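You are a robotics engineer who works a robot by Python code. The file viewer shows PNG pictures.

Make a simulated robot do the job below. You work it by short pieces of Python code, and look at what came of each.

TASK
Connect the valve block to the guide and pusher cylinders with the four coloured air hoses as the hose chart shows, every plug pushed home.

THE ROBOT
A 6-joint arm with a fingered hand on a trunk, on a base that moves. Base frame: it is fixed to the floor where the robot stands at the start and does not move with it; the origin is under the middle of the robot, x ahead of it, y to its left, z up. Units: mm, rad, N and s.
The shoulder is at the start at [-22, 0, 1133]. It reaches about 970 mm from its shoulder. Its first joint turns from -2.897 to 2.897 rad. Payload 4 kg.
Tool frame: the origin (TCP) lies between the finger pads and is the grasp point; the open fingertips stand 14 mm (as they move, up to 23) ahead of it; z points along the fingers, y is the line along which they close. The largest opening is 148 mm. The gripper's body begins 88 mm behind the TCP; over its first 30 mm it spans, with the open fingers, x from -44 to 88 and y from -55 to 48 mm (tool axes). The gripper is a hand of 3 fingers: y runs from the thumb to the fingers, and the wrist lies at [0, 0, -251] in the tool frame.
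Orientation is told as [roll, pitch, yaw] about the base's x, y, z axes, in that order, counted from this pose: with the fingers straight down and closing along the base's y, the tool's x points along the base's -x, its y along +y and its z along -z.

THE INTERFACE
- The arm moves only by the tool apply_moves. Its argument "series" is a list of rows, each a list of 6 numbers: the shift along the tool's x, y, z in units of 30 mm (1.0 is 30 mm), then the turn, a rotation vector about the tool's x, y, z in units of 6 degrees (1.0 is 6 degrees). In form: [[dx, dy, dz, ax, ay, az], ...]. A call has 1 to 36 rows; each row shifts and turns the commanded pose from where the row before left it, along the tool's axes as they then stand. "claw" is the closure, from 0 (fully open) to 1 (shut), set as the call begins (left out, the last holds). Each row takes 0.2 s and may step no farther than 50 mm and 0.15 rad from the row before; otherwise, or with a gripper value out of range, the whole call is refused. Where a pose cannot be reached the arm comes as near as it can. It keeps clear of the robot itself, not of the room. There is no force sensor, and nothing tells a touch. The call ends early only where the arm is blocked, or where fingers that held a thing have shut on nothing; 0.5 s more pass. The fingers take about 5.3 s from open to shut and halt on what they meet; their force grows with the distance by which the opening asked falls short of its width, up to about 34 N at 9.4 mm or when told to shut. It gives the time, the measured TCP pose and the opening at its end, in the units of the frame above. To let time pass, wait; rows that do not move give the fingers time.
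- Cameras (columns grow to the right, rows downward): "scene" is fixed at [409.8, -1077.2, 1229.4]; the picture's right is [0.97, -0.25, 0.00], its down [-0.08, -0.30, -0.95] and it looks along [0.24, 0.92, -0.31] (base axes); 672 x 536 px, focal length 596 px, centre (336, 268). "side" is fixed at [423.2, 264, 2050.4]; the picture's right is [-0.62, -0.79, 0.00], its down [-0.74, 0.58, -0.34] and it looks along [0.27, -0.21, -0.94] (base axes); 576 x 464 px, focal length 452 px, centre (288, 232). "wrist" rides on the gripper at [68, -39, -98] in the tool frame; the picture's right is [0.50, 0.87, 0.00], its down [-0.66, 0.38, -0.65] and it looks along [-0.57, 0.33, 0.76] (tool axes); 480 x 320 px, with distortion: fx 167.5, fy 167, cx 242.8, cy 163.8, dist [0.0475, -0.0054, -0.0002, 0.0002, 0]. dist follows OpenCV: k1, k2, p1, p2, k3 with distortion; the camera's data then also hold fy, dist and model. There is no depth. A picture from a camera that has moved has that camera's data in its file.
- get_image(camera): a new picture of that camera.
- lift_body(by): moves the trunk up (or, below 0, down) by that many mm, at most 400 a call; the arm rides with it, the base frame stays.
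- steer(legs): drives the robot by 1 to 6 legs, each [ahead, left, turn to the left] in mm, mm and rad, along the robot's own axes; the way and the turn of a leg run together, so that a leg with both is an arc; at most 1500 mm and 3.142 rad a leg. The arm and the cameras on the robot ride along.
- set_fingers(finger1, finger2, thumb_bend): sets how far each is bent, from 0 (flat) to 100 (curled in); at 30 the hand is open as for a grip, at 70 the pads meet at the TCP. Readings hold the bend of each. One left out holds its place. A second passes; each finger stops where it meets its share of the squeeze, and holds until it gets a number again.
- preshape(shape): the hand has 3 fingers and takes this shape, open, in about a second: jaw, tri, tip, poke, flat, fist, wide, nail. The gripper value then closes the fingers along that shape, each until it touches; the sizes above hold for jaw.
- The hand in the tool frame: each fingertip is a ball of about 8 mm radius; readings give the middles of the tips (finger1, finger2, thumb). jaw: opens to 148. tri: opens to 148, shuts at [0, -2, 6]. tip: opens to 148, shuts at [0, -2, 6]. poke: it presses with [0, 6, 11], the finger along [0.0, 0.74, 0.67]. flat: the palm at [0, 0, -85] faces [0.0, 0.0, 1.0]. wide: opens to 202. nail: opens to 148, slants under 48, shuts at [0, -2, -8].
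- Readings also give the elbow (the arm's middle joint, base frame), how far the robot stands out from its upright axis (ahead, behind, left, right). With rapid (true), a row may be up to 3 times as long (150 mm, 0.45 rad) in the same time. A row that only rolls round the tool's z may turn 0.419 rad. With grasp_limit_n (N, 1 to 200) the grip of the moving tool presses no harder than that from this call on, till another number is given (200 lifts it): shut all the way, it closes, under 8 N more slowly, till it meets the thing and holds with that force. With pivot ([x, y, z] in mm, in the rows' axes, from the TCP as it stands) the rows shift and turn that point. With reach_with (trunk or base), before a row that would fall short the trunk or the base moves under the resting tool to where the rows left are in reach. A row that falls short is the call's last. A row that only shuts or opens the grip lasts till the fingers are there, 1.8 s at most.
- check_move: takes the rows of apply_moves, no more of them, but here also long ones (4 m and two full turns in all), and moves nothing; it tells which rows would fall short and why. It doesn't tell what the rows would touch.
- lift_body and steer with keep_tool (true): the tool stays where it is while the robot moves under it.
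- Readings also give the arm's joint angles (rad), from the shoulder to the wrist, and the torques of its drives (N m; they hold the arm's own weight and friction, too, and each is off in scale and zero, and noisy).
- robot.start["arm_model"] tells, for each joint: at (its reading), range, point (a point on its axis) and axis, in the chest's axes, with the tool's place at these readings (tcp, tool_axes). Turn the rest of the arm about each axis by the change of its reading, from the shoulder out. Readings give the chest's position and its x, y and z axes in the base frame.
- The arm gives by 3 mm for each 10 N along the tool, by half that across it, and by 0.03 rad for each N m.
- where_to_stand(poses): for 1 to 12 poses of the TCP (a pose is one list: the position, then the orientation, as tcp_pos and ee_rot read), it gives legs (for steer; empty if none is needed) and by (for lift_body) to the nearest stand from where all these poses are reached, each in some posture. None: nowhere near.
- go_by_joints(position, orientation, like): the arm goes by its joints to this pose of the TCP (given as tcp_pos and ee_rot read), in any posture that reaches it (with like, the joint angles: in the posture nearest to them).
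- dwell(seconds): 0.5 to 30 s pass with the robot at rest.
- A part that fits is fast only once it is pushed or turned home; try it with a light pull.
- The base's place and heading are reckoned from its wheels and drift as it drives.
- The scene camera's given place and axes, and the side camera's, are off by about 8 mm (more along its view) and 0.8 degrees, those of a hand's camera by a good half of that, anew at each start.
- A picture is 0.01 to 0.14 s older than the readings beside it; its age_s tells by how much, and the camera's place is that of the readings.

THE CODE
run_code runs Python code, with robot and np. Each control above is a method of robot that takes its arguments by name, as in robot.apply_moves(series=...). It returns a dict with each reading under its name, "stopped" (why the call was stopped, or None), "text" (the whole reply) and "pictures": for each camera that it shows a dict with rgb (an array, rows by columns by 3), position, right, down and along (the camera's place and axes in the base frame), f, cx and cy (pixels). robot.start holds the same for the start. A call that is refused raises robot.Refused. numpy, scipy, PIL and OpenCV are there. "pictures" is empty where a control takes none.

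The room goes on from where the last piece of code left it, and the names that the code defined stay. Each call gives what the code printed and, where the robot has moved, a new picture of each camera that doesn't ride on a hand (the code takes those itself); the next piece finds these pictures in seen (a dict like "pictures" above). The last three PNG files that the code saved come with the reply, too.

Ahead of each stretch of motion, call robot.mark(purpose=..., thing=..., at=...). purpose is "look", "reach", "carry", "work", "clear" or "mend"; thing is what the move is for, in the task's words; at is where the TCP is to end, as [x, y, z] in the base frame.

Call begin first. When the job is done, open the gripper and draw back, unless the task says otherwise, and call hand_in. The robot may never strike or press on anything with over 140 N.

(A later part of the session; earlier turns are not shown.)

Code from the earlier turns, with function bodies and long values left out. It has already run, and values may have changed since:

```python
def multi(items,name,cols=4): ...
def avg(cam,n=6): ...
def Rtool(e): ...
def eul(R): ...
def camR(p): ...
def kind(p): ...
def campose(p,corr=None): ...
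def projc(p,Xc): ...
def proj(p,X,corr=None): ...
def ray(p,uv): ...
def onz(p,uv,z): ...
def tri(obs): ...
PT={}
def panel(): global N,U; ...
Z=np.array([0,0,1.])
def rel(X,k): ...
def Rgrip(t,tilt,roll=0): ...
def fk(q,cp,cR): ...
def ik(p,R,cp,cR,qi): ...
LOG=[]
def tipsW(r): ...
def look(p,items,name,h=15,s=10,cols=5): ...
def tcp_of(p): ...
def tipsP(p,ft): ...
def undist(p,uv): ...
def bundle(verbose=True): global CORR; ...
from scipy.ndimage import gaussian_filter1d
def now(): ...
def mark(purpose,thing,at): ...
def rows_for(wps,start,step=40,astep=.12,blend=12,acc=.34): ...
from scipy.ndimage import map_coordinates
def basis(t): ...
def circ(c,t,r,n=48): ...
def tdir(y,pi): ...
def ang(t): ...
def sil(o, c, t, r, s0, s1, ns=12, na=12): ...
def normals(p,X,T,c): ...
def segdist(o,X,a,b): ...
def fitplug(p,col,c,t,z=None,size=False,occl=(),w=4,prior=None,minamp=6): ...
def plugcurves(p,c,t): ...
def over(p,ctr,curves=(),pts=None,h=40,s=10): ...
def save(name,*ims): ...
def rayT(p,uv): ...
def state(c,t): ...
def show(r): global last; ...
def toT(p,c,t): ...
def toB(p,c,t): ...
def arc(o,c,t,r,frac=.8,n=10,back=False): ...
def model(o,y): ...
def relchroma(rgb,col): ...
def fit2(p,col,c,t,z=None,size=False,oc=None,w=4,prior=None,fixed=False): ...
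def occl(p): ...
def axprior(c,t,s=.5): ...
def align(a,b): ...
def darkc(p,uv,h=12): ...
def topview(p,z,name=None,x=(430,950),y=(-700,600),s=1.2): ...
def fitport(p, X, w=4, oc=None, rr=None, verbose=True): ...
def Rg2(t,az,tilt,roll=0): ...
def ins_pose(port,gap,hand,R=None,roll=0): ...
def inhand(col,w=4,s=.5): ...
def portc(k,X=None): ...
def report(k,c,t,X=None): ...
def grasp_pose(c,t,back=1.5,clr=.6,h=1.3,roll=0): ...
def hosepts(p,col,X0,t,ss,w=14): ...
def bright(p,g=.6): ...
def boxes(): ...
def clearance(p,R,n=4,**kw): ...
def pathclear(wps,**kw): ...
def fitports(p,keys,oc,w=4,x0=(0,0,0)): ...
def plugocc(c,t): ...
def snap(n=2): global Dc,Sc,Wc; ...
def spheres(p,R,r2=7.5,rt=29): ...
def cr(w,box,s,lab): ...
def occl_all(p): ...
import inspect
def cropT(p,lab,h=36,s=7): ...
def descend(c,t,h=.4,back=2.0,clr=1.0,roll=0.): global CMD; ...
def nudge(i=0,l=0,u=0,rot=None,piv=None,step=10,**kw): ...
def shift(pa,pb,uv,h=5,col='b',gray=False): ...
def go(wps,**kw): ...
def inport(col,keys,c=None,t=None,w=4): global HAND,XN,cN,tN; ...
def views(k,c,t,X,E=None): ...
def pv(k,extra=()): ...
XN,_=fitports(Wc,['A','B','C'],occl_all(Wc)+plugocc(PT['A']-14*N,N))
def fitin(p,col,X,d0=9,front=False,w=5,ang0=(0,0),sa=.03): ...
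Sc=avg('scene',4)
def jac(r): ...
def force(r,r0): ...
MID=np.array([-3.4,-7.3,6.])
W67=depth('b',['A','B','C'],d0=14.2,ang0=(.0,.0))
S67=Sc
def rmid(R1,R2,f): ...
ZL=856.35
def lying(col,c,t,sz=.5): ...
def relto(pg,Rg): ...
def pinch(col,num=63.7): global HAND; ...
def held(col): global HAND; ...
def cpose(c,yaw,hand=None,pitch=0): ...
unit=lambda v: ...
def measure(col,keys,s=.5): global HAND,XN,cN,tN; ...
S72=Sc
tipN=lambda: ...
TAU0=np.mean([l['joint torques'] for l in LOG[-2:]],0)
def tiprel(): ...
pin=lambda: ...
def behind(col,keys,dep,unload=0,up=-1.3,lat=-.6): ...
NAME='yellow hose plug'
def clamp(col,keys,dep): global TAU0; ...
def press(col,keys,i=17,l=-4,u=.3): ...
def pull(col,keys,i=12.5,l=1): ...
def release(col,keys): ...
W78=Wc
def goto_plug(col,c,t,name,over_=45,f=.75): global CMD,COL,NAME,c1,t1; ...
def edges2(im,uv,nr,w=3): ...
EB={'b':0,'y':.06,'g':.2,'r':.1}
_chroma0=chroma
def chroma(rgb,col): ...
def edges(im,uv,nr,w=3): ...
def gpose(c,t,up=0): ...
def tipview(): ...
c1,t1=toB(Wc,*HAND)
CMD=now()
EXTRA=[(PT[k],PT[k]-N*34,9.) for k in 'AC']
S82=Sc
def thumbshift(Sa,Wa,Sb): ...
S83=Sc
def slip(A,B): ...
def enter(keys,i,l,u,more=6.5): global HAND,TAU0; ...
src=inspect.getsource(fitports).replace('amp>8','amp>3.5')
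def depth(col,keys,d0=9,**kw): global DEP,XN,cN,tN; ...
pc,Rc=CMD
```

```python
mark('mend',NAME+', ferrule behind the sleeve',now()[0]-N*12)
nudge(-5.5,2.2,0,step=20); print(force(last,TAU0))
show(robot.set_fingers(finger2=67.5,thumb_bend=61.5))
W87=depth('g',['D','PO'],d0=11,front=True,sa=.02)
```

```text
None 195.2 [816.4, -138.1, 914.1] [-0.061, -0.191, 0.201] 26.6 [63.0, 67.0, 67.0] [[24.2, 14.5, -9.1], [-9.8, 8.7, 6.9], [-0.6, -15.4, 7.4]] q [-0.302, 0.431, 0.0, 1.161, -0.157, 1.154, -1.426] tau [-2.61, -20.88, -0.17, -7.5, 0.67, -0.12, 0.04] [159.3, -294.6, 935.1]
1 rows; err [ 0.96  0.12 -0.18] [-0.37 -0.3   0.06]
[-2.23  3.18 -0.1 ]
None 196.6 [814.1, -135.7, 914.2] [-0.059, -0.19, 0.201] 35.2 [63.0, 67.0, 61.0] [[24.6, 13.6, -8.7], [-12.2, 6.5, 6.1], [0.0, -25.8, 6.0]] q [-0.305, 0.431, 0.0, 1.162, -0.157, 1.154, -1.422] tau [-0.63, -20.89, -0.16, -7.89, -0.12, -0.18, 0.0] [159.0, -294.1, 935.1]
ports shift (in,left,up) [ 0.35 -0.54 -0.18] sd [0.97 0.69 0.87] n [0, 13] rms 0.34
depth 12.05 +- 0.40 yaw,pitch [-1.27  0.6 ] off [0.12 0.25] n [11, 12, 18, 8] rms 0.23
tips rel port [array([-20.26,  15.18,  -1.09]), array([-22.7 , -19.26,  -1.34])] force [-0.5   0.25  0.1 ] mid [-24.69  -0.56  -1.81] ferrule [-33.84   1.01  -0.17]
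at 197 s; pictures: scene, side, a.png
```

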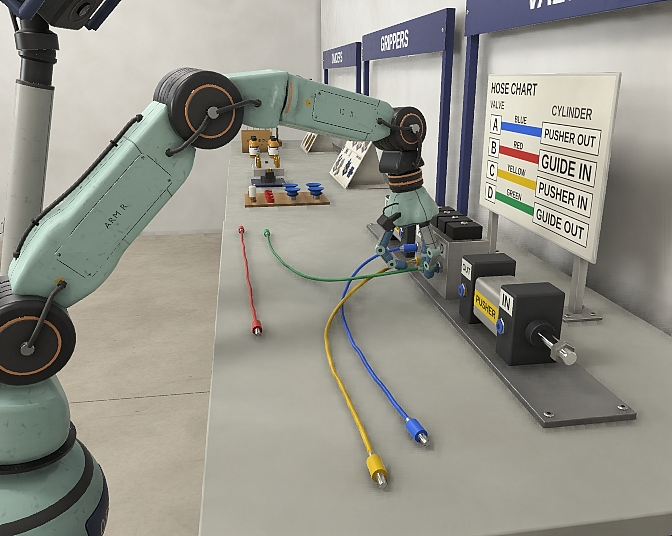

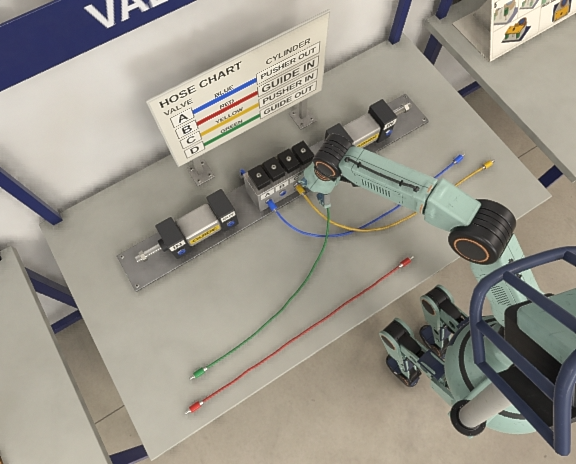

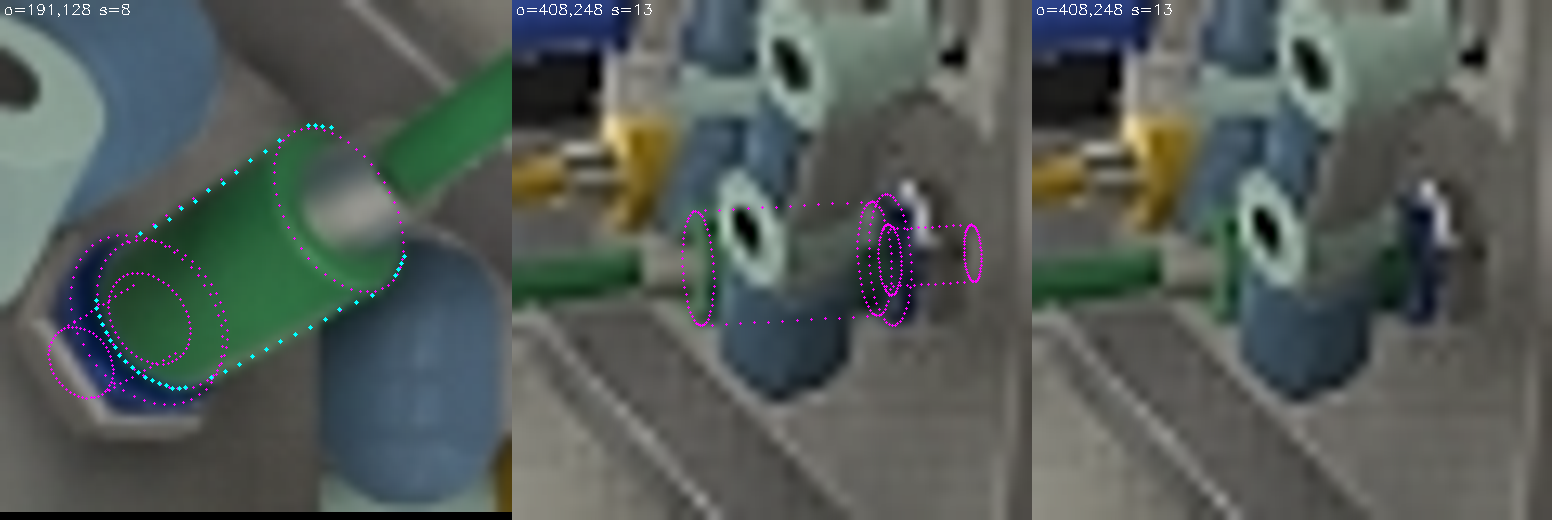

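```python
midp=lambda:(lambda p,R:p+R@MID)(*now())
nudge(-8.3,1.2,1.2,rot=(0,-1.5,3.2),piv=midp(),step=16)
depth('g',['D','PO'],d0=12,front=True,sa=.02)
print(clamp('g',['D','PO'],12))
```

```text
None 197.4 [805.5, -135.1, 916.3] [-0.067, -0.214, 0.254] 34.1 [63.0, 67.0, 61.0] [[24.6, 13.6, -8.7], [-12.2, 6.5, 6.1], [0.3, -25.0, 5.9]] q [-0.311, 0.384, 0.0, 1.243, -0.159, 1.094, -1.464] tau [-0.79, -19.85, -0.25, -8.12, -0.18, -0.19, 0.02] [159.0, -294.1, 935.1]
2 rows; err [-0.7  -0.04  2.1 ] [-0.07 -0.3  -0.09]
ports shift (in,left,up) [ 0.36 -0.26  0.28] sd [0.99 0.63 0.83] n [0, 11] rms 0.29
depth 11.25 +- 0.57 yaw,pitch [-1.24  0.61] off [0.09 0.61] n [3, 12, 12, 4] rms 0.3
tips rel port [array([-30.45,  16.1 ,   1.18]), array([-31.57, -17.77,   0.77])] force [-0.07  0.26 -0.29] mid [-34.     0.15   0.31] ferrule [-34.64   0.96   0.18]
None 198.6 [805.9, -136.6, 915.8] [-0.067, -0.212, 0.254] 25.6 [63.0, 70.0, 67.0] [[24.6, 13.6, -8.7], [-5.9, 4.3, 5.2], [0.5, -13.7, 6.9]] q [-0.309, 0.384, 0.0, 1.241, -0.159, 1.096, -1.464] tau [-2.27, -20.34, -0.15, -8.36, 0.68, -0.58, -0.06] [159.0, -294.4, 935.1]
force [-0.08  3.73  0.04] d 19.17941604950474
ports shift (in,left,up) [0.6  0.52 0.36] sd [1.09 0.67 0.9 ] n [0, 15] rms 0.29
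depth 12.31 +- 9.82 yaw,pitch [-1.   -0.75] off [0.02 0.01] n [0, 7, 0, 0] rms 0.09
tips rel port [array([-34.84,  10.5 ,   0.67]), array([-34.4 ,  -8.58,  -1.15])] force [-0.08  3.73  0.04] mid [-33.13  -1.25   0.12] ferrule [-33.58   0.72   0.54]
True
at 199 s; pictures: scene, side, a.png
```

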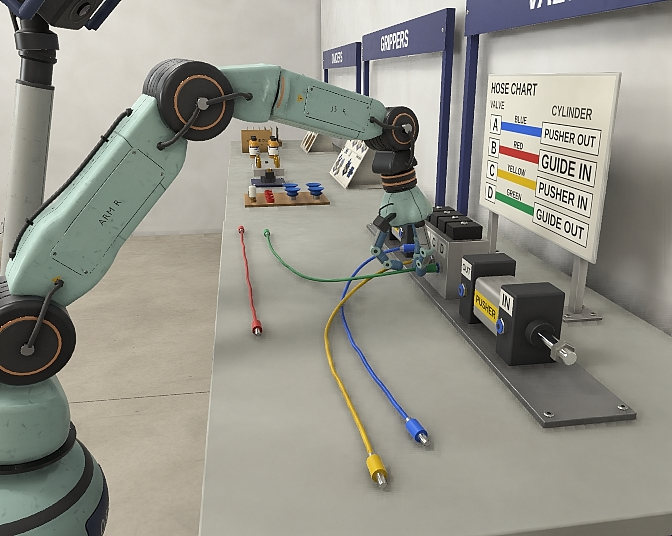

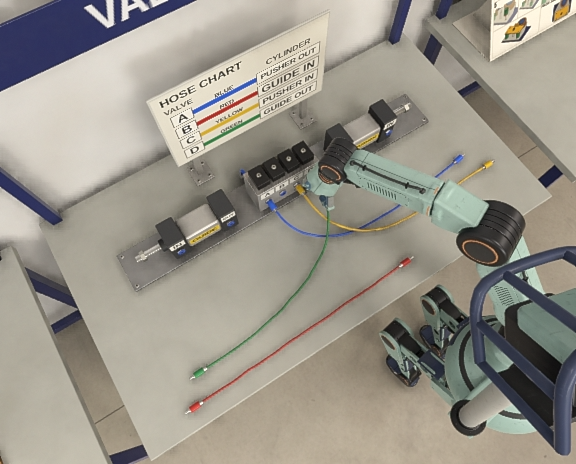

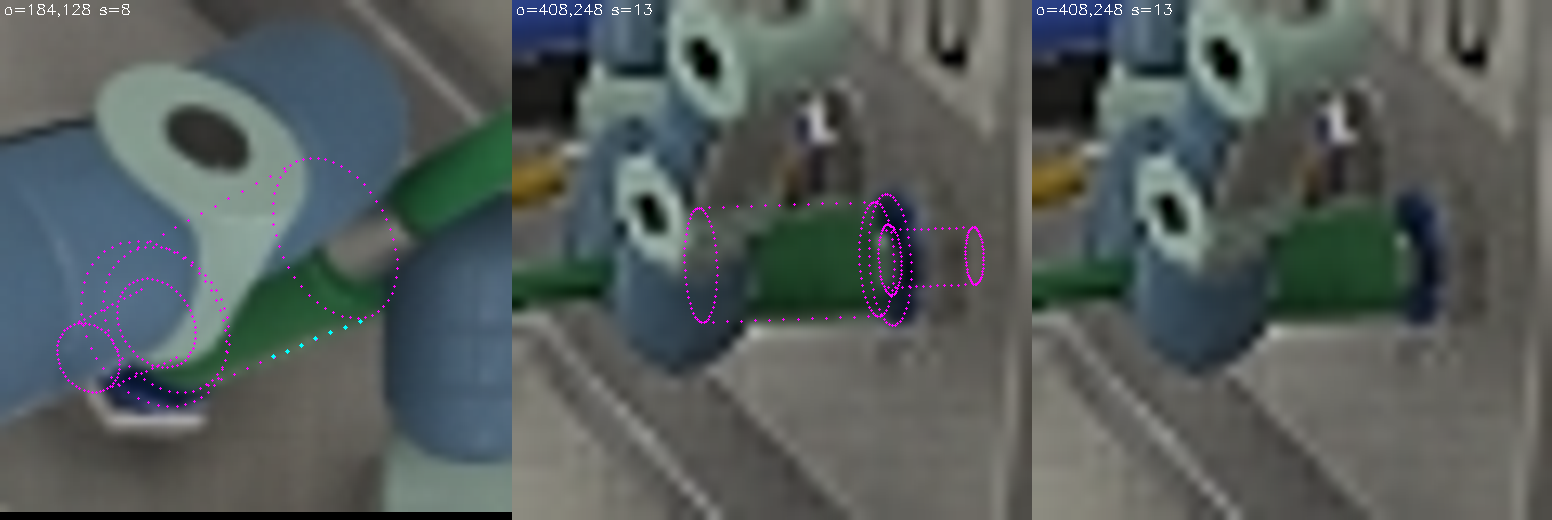

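```python
press('g',['D','PO'],i=13.3,l=-2.8,u=-.3)
```

```text
None 199.9 [809.9, -141.4, 915.8] [-0.063, -0.201, 0.248] 23.6 [62.0, 70.0, 67.0] [[25.9, 14.4, -8.2], [-5.0, 7.9, 5.5], [-0.2, -10.4, 4.2]] q [-0.298, 0.412, 0.0, 1.196, -0.15, 1.124, -1.477] tau [-0.12, -23.04, -0.19, -16.01, -1.02, -5.55, -0.2] [154.5, -294.0, 935.8]
5 rows; err [-8.16  0.77  1.37] [-0.24  0.43 -0.39]
ports shift (in,left,up) [ 0.73  0.9  -0.23] sd [1.12 0.69 0.97] n [0, 20] rms 0.28
depth 17.19 +- 1.25 yaw,pitch [-1.78 -1.3 ] off [0.14 0.11] n [0, 6, 0, 1] rms 0.08
tips rel port [array([-32.23,  11.09,  -0.43]), array([-30.97,  -7.77,   1.07])] force [20.71  5.6   4.11] mid [-28.65  -3.78  -0.26] ferrule [-28.68   1.3    0.96]
at 200 s; pictures: scene, side, a.png
```

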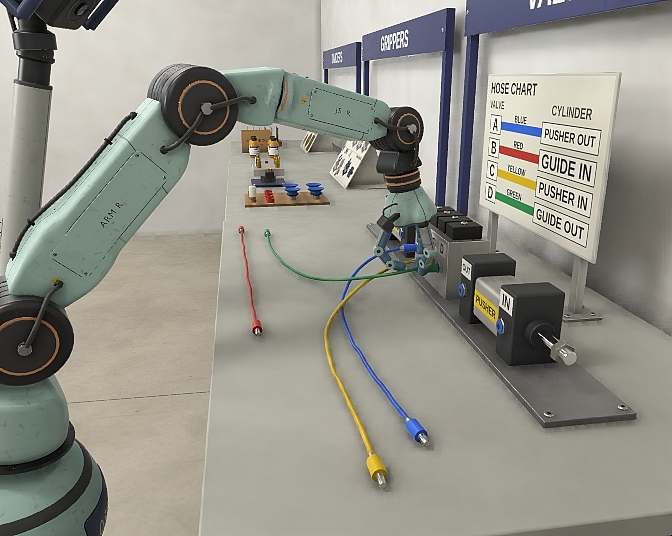

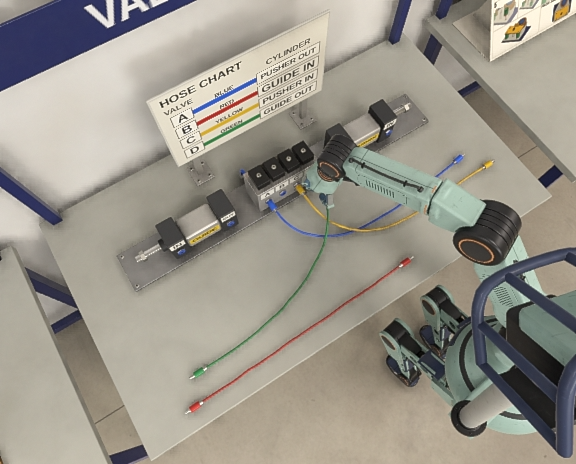

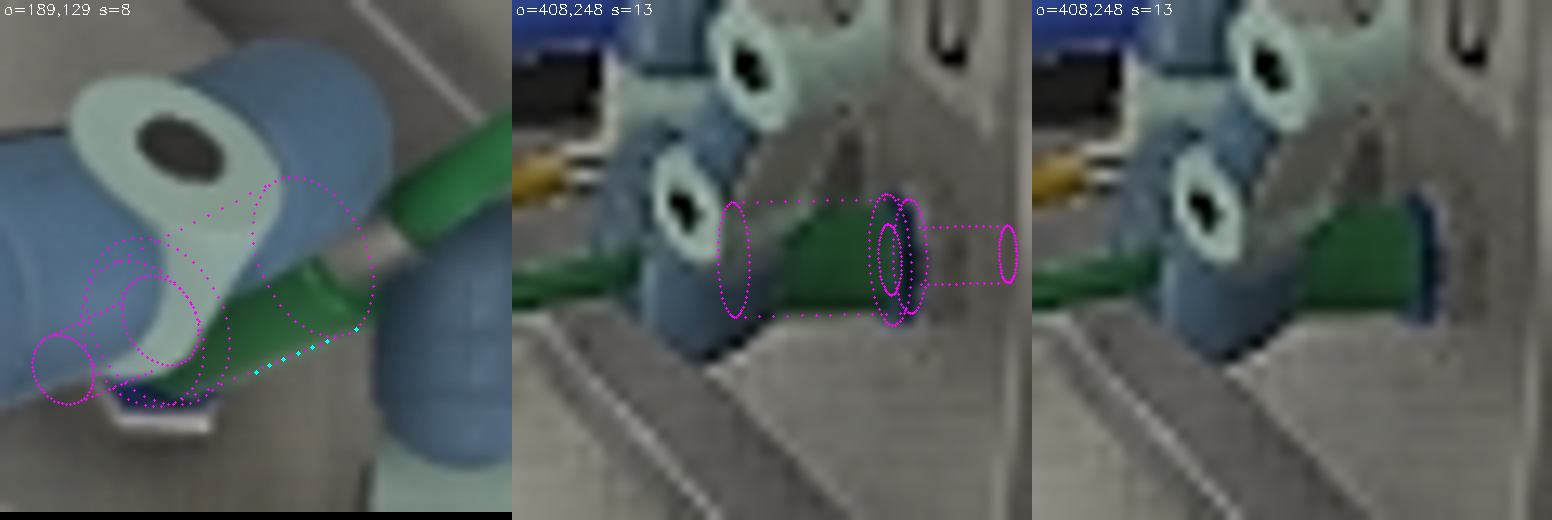

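```python
S88=Sc
f=pull('g',['D','PO'],i=14,l=0); S89=Sc
assert f<-1.8
release('g',['D','PO']); W90=Wc; S90=Sc
save('b.png',*[over(S,PT['D']-14*N,plugcurves(S,PT['D']-12.7*N,N),h=16,s=16) for S in(S88,S89,S90)])
```

```text
None 201.0 [807.4, -139.3, 915.8] [-0.066, -0.212, 0.256] 24.1 [63.0, 69.0, 66.0] [[25.3, 13.8, -8.7], [-7.1, 6.0, 6.2], [0.4, -13.5, 5.0]] q [-0.305, 0.382, 0.0, 1.244, -0.157, 1.093, -1.47] tau [-2.06, -20.87, -0.2, -6.79, 0.64, 0.32, -0.05] [158.1, -293.8, 935.7]
3 rows; err [ 2.31 -0.75  0.93] [-0.17 -0.25 -0.01]
ports shift (in,left,up) [ 0.58 -0.63 -0.46] sd [1.09 0.65 0.89] n [0, 17] rms 0.34
depth 12.95 +- 1.15 yaw,pitch [-1.14 -0.88] off [-0.09 -0.07] n [0, 12, 1, 0] rms 0.09
tips rel port [array([-32.82,  11.06,  -0.71]), array([-33.5 ,  -9.84,   0.18])] force [-3.53  1.97 -0.31] mid [-31.85  -2.71  -0.41] ferrule [-32.94   0.69   0.53]
None 202.3 [805.4, -137.7, 915.3] [-0.066, -0.212, 0.256] 40.3 [63.0, 67.0, 56.0] [[25.3, 13.8, -8.7], [-12.1, 6.6, 6.2], [-0.2, -32.6, 6.4]] q [-0.305, 0.38, 0.0, 1.246, -0.157, 1.094, -1.471] tau [-0.68, -20.24, -0.17, -8.04, -0.11, -0.22, 0.04] [157.7, -293.7, 935.7]
ports shift (in,left,up) [0.88 0.07 0.43] sd [1.25 0.73 1.02] n [0, 19] rms 0.28
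depth 14.66 +- 0.54 yaw,pitch [-1.62  2.07] off [ 0.39 -0.08] n [12, 12, 24, 4] rms 0.26
tips rel port [array([-30.37,  13.5 ,   1.27]), array([-28.21, -27.41,   1.15])] force [ 0.12  0.18 -0.11] mid [-33.78  -2.53   0.55] ferrule [-31.2    1.48  -1.48]
at 202 s; pictures: scene, side, a.png, b.png
```

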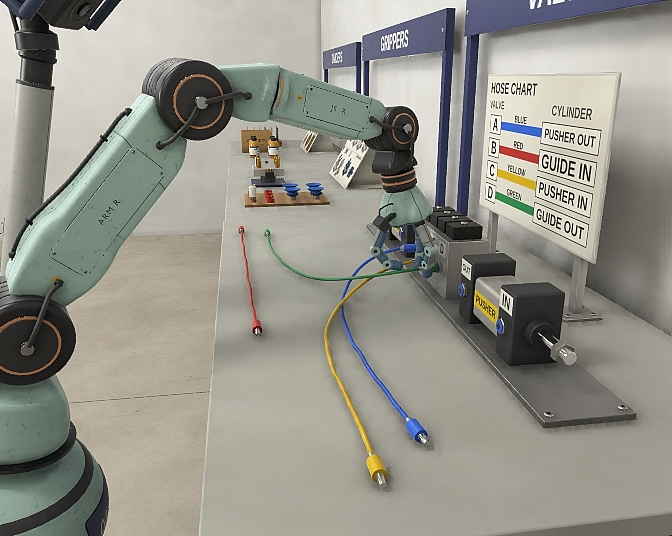

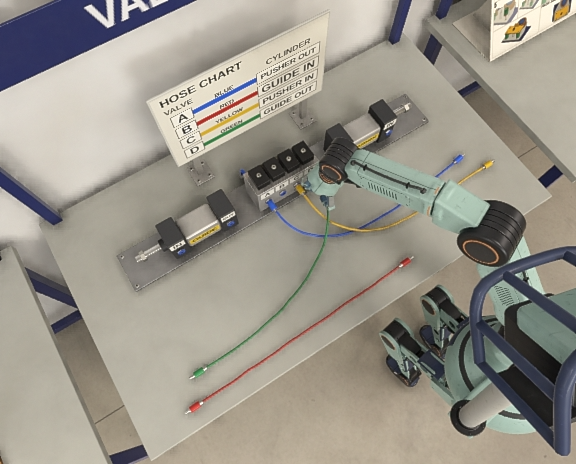

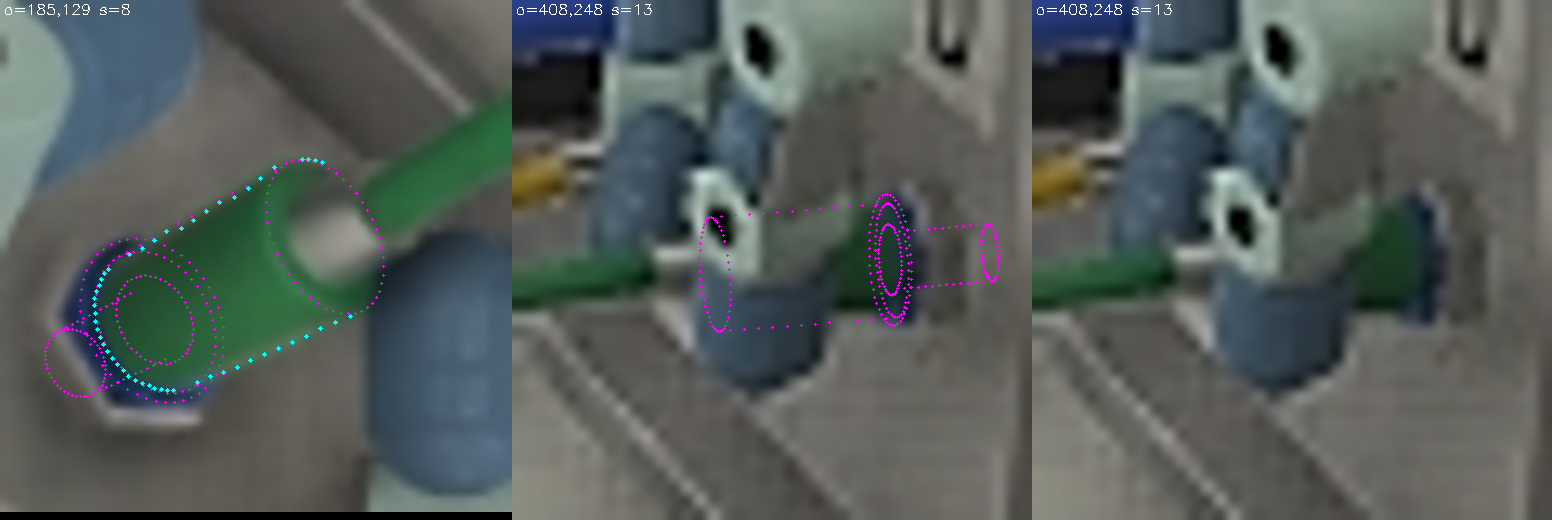

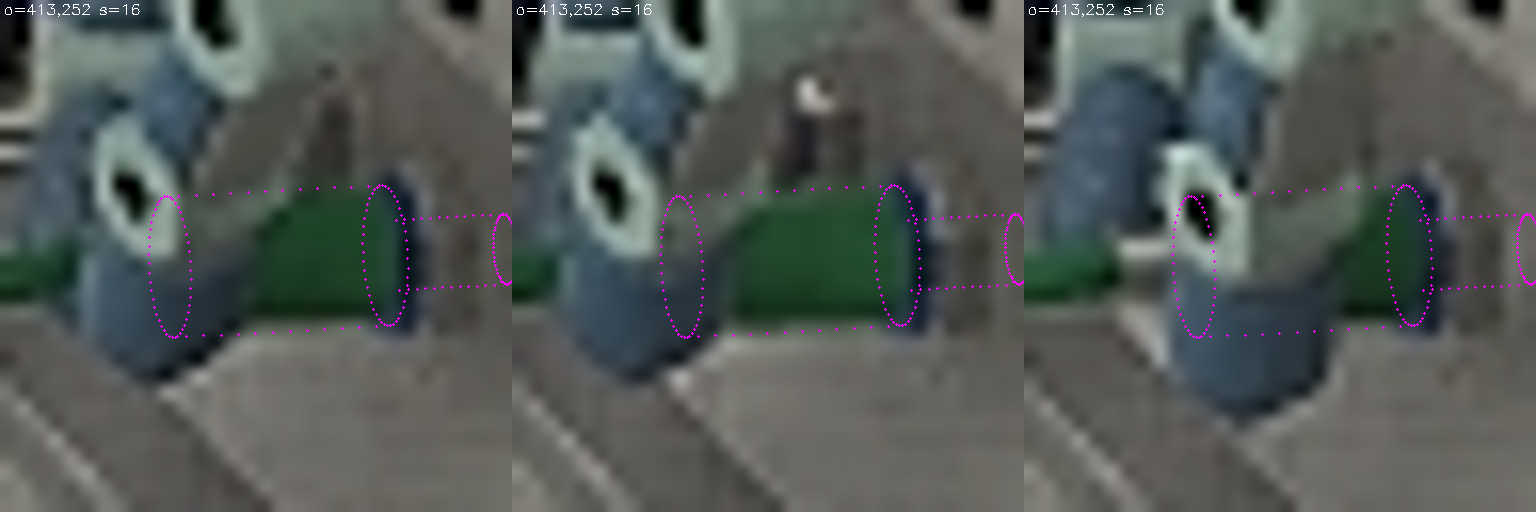

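```python
def hosestart(S,k,col):
    im=_chroma0(S['rgb'],col); lum=S['rgb'].astype(float); s=np.arange(-46,-24,.2)
    prof=lambda I:np.mean([map_coordinates(I,(proj(S,PT[k]+np.outer(s,N)+Z*z)-.5)[:,::-1].T,order=1) for z in(-1.6,-.6,.4)],0)
    v=prof(im); g=-gaussian_filter1d(v,5,order=1); i=np.argmax(g[20:-15])+20
    w=prof(lum[...,2 if col!='b' else 0]); g2=gaussian_filter1d(w,5,order=1); j=np.argmax(g2[20:-15])+20
    return round(s[i],1),round(s[j],1)
Sc=avg('scene',3)
print('A',hosestart(S72,'A','b'),hosestart(S67,'A','b'),'C',hosestart(Sc,'C','y'),hosestart(S83,'C','y'),hosestart(S82,'C','y'),'D',hosestart(Sc,'D','g'),hosestart(S90,'D','g'))
def bri(a,g=.6): return np.uint8(255*(a/255.)**g)
save('a.png',*[bri(over(W,PT[k]-6*N,h=20,s=13)) for W,k in((W67,'A'),(W78,'C'),(W90,'D'))])
save('b.png',*[over(S,PT[k]-24*N,[circ(PT[k]-33.4*N,N,5.2,20),circ(PT[k]-25.4*N,N,8,20)],h=16,s=16) for S,k in((S72,'A'),(S83,'C'),(Sc,'D'))])
```

```text
A (np.float64(-33.2), np.float64(-32.6)) (np.float64(-33.4), np.float64(-33.2)) C (np.float64(-34.0), np.float64(-33.4)) (np.float64(-34.0), np.float64(-33.6)) (np.float64(-33.6), np.float64(-33.6)) D (np.float64(-34.6), np.float64(-33.8)) (np.float64(-34.2), np.float64(-33.8))
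at 202 s; pictures: a.png, b.png
```

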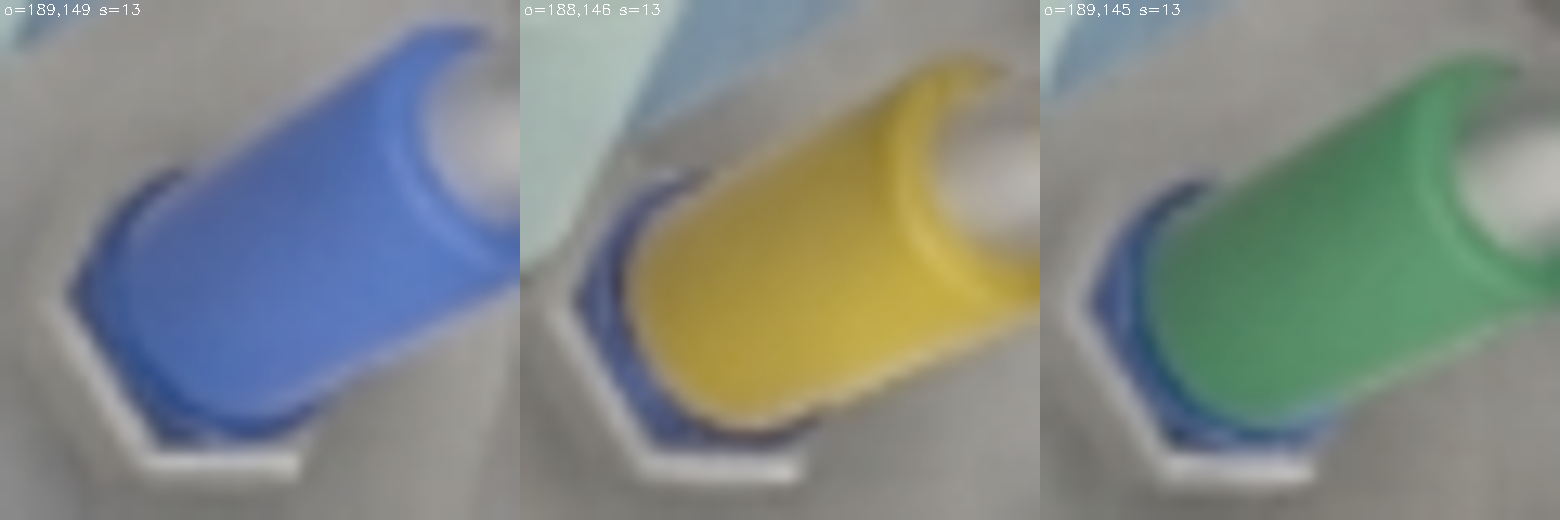

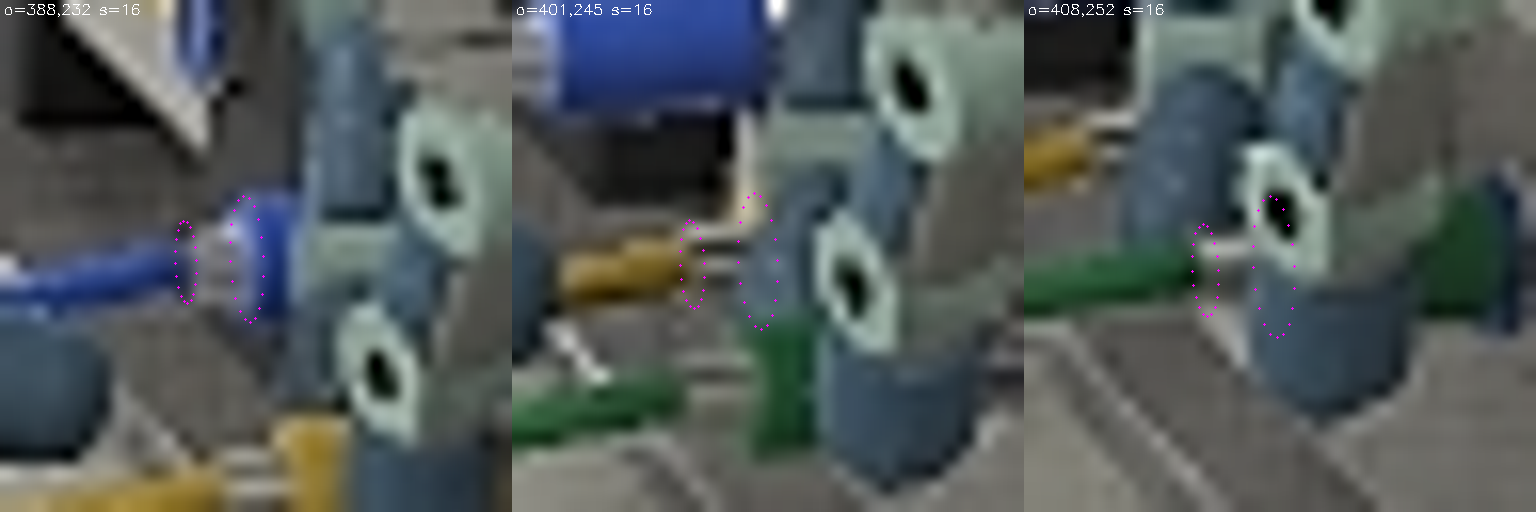

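```python
EXTRA=[]
goto_plug('r',np.r_[PT['rR'][:2],ZL],-U,'red hose plug'); tipview()
```

```text
(17.1, 'F2dip', 'C')
None 205.7 [517.5, -199.1, 877.6] [-0.056, -0.275, -1.399] 40.8 [63.0, 67.0, 56.0] [[25.3, 13.8, -8.7], [-12.1, 6.6, 6.2], [-0.1, -33.8, 5.9]] q [-0.529, -0.106, 0.0, 2.129, -0.393, 1.108, 0.571] tau [0.19, -9.92, -0.3, -6.99, -0.1, 0.17, -0.01] [157.6, -293.6, 935.7]
15 rows; err [-1.37  0.93 -4.02] [ 0.07 -0.08 -0.01]
None 206.5 [517.0, -198.6, 877.2] [-0.058, -0.273, -1.398] 41.0 [63.0, 70.0, 56.0] [[25.3, 13.8, -8.7], [-6.9, 3.6, 5.7], [-0.1, -33.8, 5.9]] q [-0.525, -0.105, 0.0, 2.126, -0.391, 1.11, 0.565] tau [-0.18, -9.78, -0.19, -6.56, -0.17, 0.12, 0.01] [157.7, -293.7, 935.7]
plug r [ 506.02 -209.29  855.97] [-93.89   0.02] [ 8.  25.4] n 40 rms px 0.2 sd [0.18 0.61 0.51] [0.44 0.12]
plug r [ 505.96 -209.06  856.16] [-93.88   0.01] [ 8.  25.4] n 40 rms px 0.2 sd [0.14 0.45 0.37] [0.44 0.12]
tips rel plug (fwd,left,up) [array([-40.62,  17.73,  23.25]), array([-4.28, 15.31, 18.57]), array([ -2.23, -22.65,  18.73])]
in tool free [ -2.59 -11.14  24.9 ] fused (array([ -2.42, -11.18,  24.65]), array([-0.94, -0.22,  0.27]))
at 207 s; pictures: scene, side, a.png, b.png
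```

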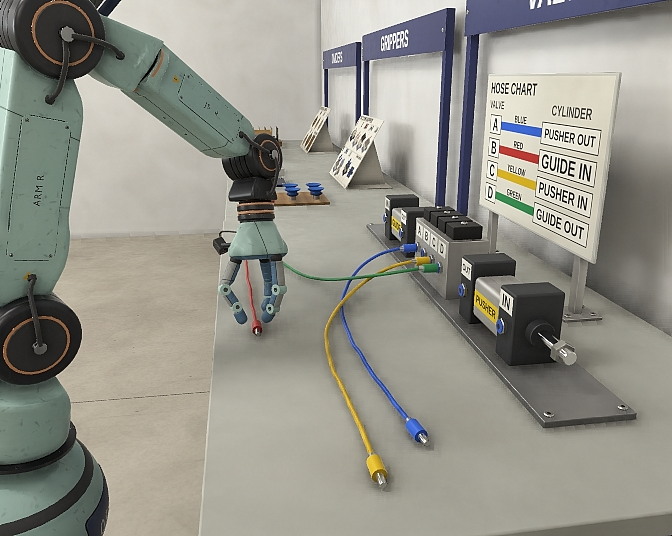

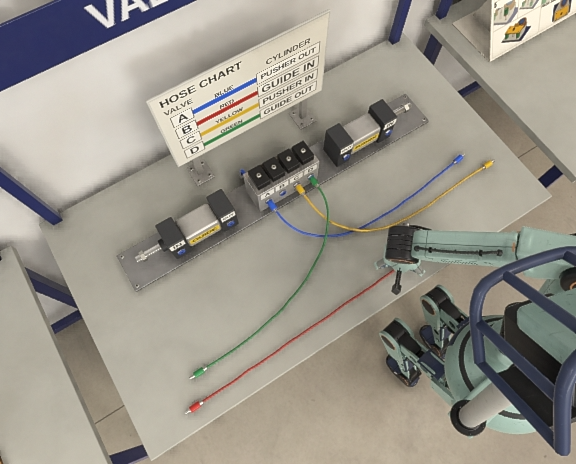

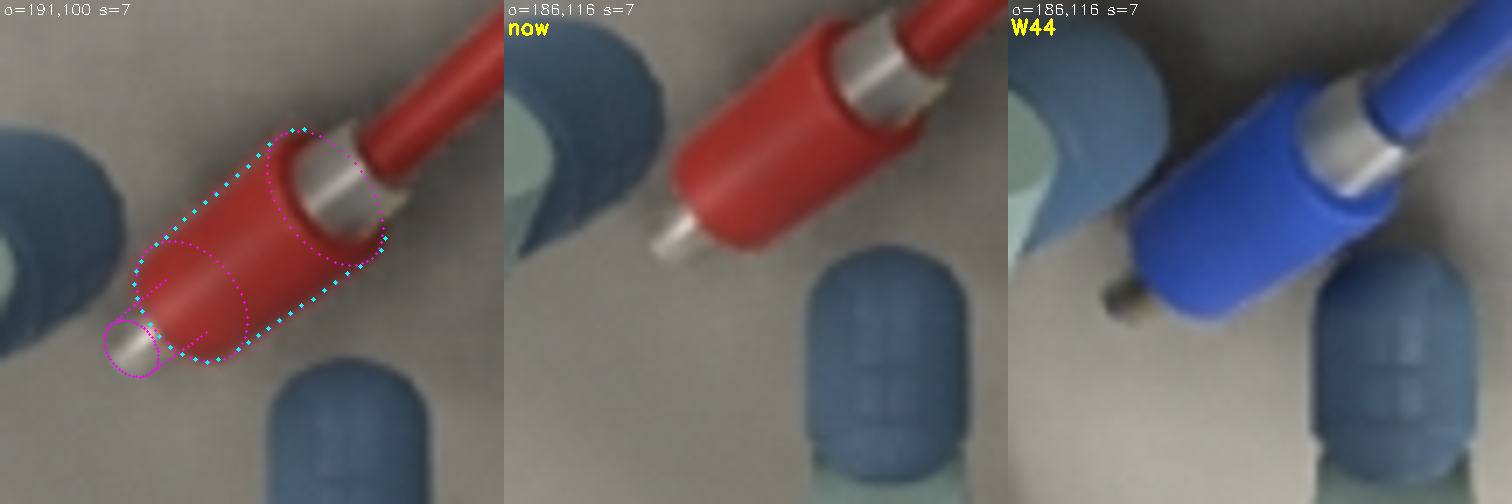

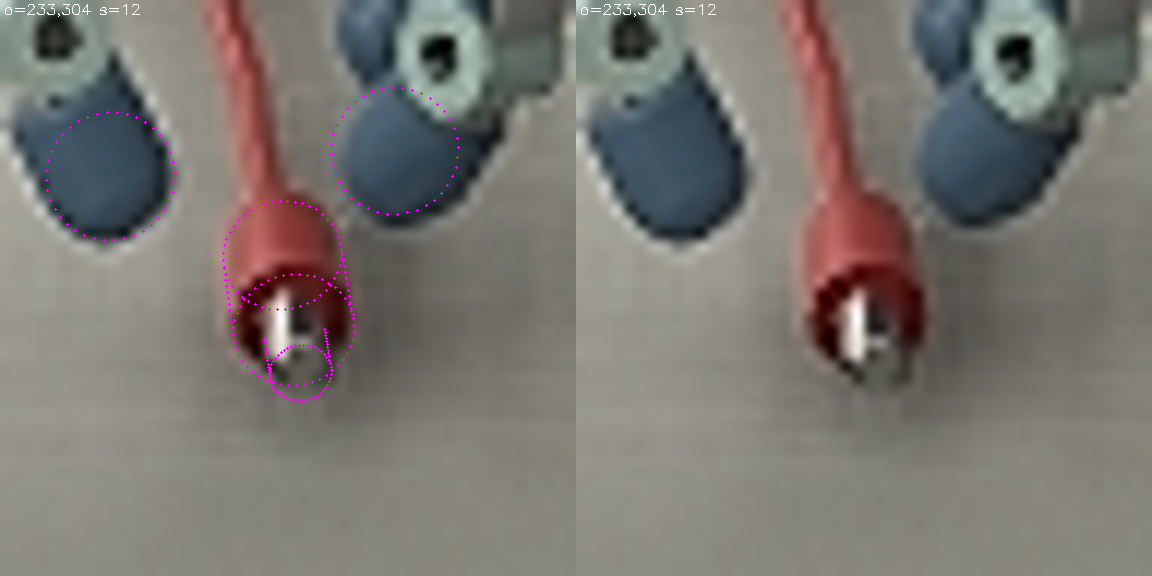

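```python
def alongray(c,dz): o,_=campose(Wc); v=c-o; return c+v/v[2]*dz
c1=alongray(c1,.8); EB['r']=.2
tg=gpose(c1,t1); print(tg[0]-now()[0])
go([relto(*tg)],step=12)
c1,t1=lying('r',c1,t1); tipview()
```

```text
[  1.72  -0.96 -13.66]
None 207.4 [520.8, -199.4, 865.4] [-0.058, -0.274, -1.371] 41.0 [63.0, 70.0, 56.0] [[25.3, 13.8, -8.7], [-6.9, 3.6, 5.7], [-0.1, -33.8, 5.9]] q [-0.518, -0.084, 0.0, 2.143, -0.403, 1.068, 0.553] tau [-0.22, -10.86, -0.27, -6.1, -0.22, 0.1, -0.02] [157.7, -293.6, 935.7]
3 rows; err [-0.35  0.45 -3.76] [0.21 0.18 0.08]
plug r [ 506.23 -208.52  855.66] [-94.06   0.01] [ 8.  25.4] n 40 rms px 0.23 sd [0.16 0.52 0.38] [0.4  0.12]
plug r [ 506.13 -208.2   855.9 ] [-94.11   0.01] [ 8.  25.4] n 40 rms px 0.24 sd [0.14 0.45 0.33] [0.39 0.11]
tips rel plug (fwd,left,up) [array([-39.1 ,  20.12,   8.75]), array([-2.69, 18.8 ,  4.16]), array([  0.51, -19.07,   4.31])]
in tool free [ -3.66 -14.94  10.49] fused (array([ -3.41, -15.  ,  10.18]), array([-0.93, -0.25,  0.27]))
at 207 s; pictures: scene, side, a.png, b.png
```

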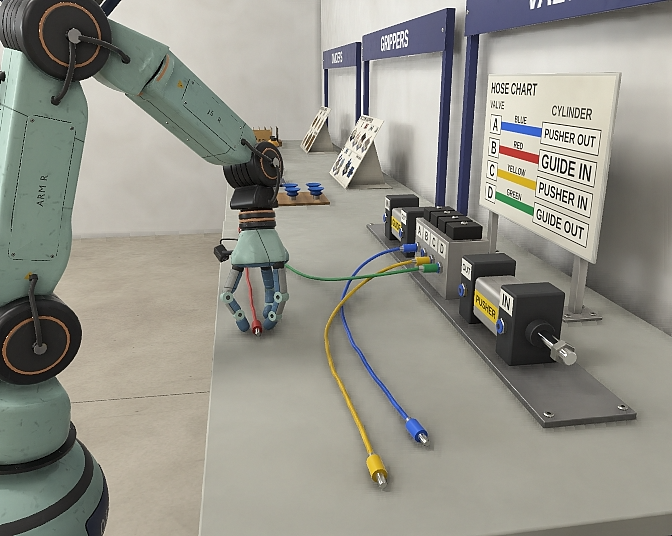

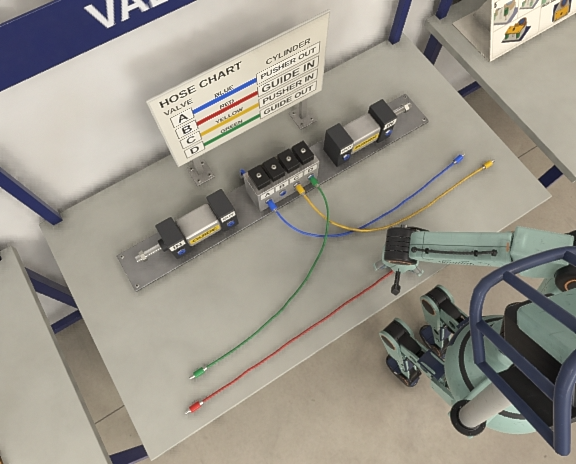

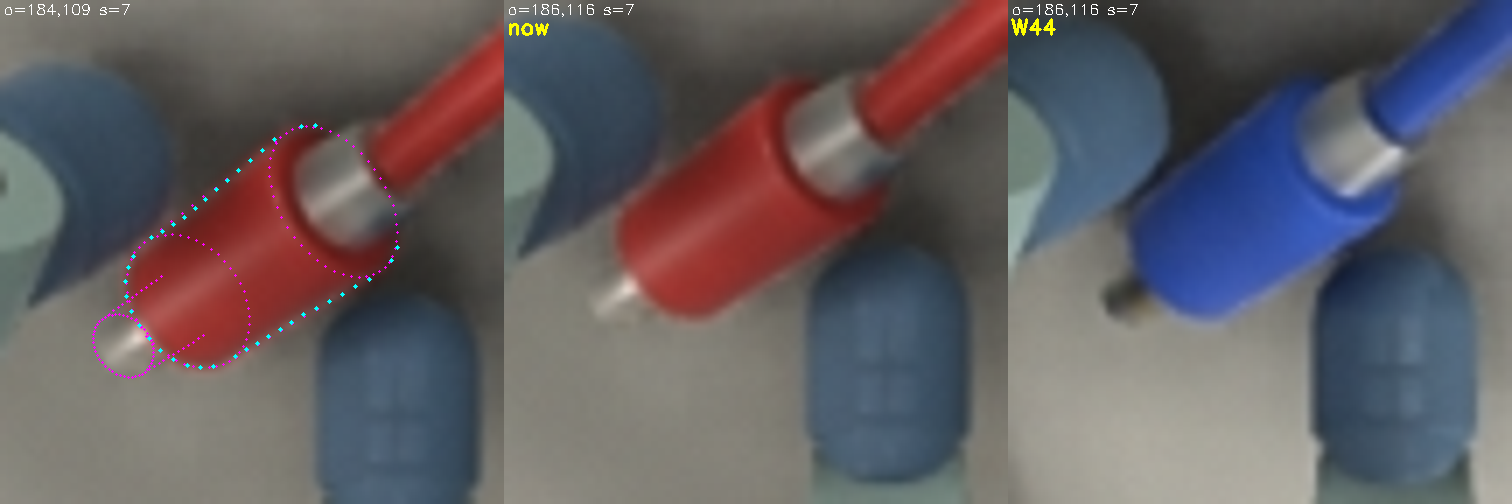

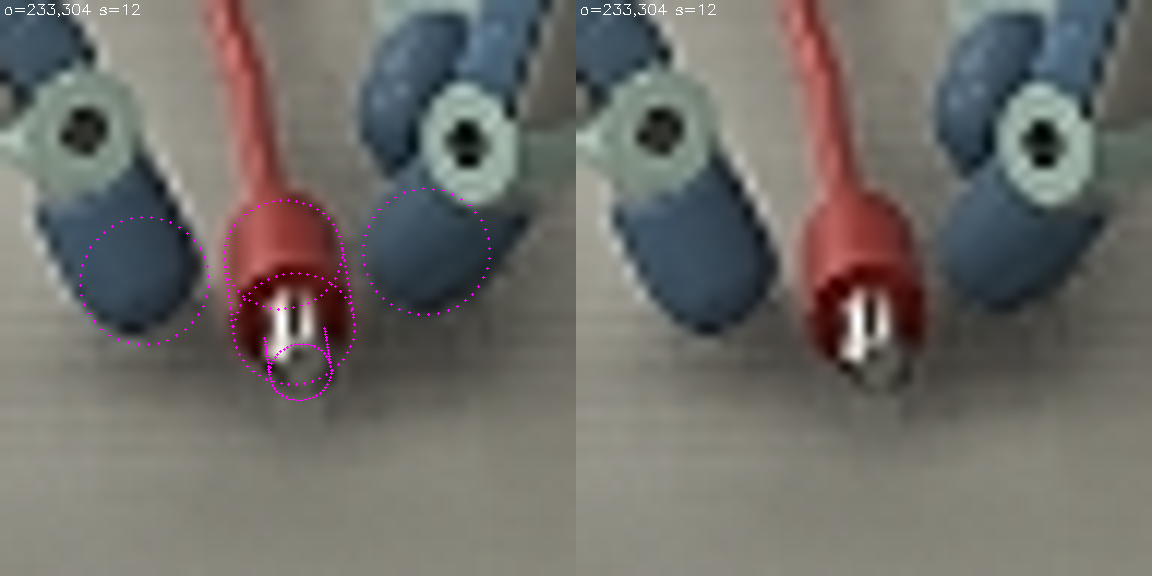

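```python
t_,a_,b_=basis(t1); p,R=CMD
go([(p-2.0*a_-1.0*Z-.8*t_,R)],step=12)
c1,t1=lying('r',c1,t1); tipview(); cT=toT(Wc,c1,t1)[0]
assert 8.9<cT[2]<10.3 and LOG[-1]['fingertips']==LOG[-2]['fingertips']
pinch('r'); W91=Wc
```

```text
None 208.0 [519.3, -199.5, 865.4] [-0.058, -0.274, -1.371] 41.0 [63.0, 70.0, 56.0] [[25.3, 13.8, -8.7], [-6.9, 3.6, 5.7], [-0.1, -33.8, 5.9]] q [-0.522, -0.086, 0.0, 2.147, -0.405, 1.068, 0.557] tau [-0.57, -10.55, -0.11, -6.13, -0.18, 0.14, 0.01] [157.7, -293.7, 935.7]
1 rows; err [-0.62  0.01 -1.17] [0.25 0.11 0.01]
plug r [ 505.6  -208.37  857.18] [-94.05  -0.  ] [ 8.  25.4] n 40 rms px 0.21 sd [0.16 0.48 0.37] [0.45 0.11]
plug r [ 505.71 -208.69  856.93] [-94.11   0.01] [ 8.  25.4] n 40 rms px 0.22 sd [0.16 0.49 0.37] [0.46 0.11]
tips rel plug (fwd,left,up) [array([-39.95,  18.29,   9.34]), array([-3.55, 16.94,  4.72]), array([ -0.4 , -20.94,   4.83])]
in tool free [ -4.31 -13.45  10.63] fused (array([ -4.56, -13.39,  10.96]), array([-0.93, -0.25,  0.27]))
Traceback (most recent call last):
  File "code130", line 4, in <module>
    assert 8.9<cT[2]<10.3 and LOG[-1]['fingertips']==LOG[-2]['fingertips']
           ^^^^^^^^^^^^^^^^^^^^^^^^^^^^^^^^^^^^^^^^^^^^^^^^^^^^^^^^^^^^^^^
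AssertionError
at 208 s; pictures: scene, side, a.png, b.png
```

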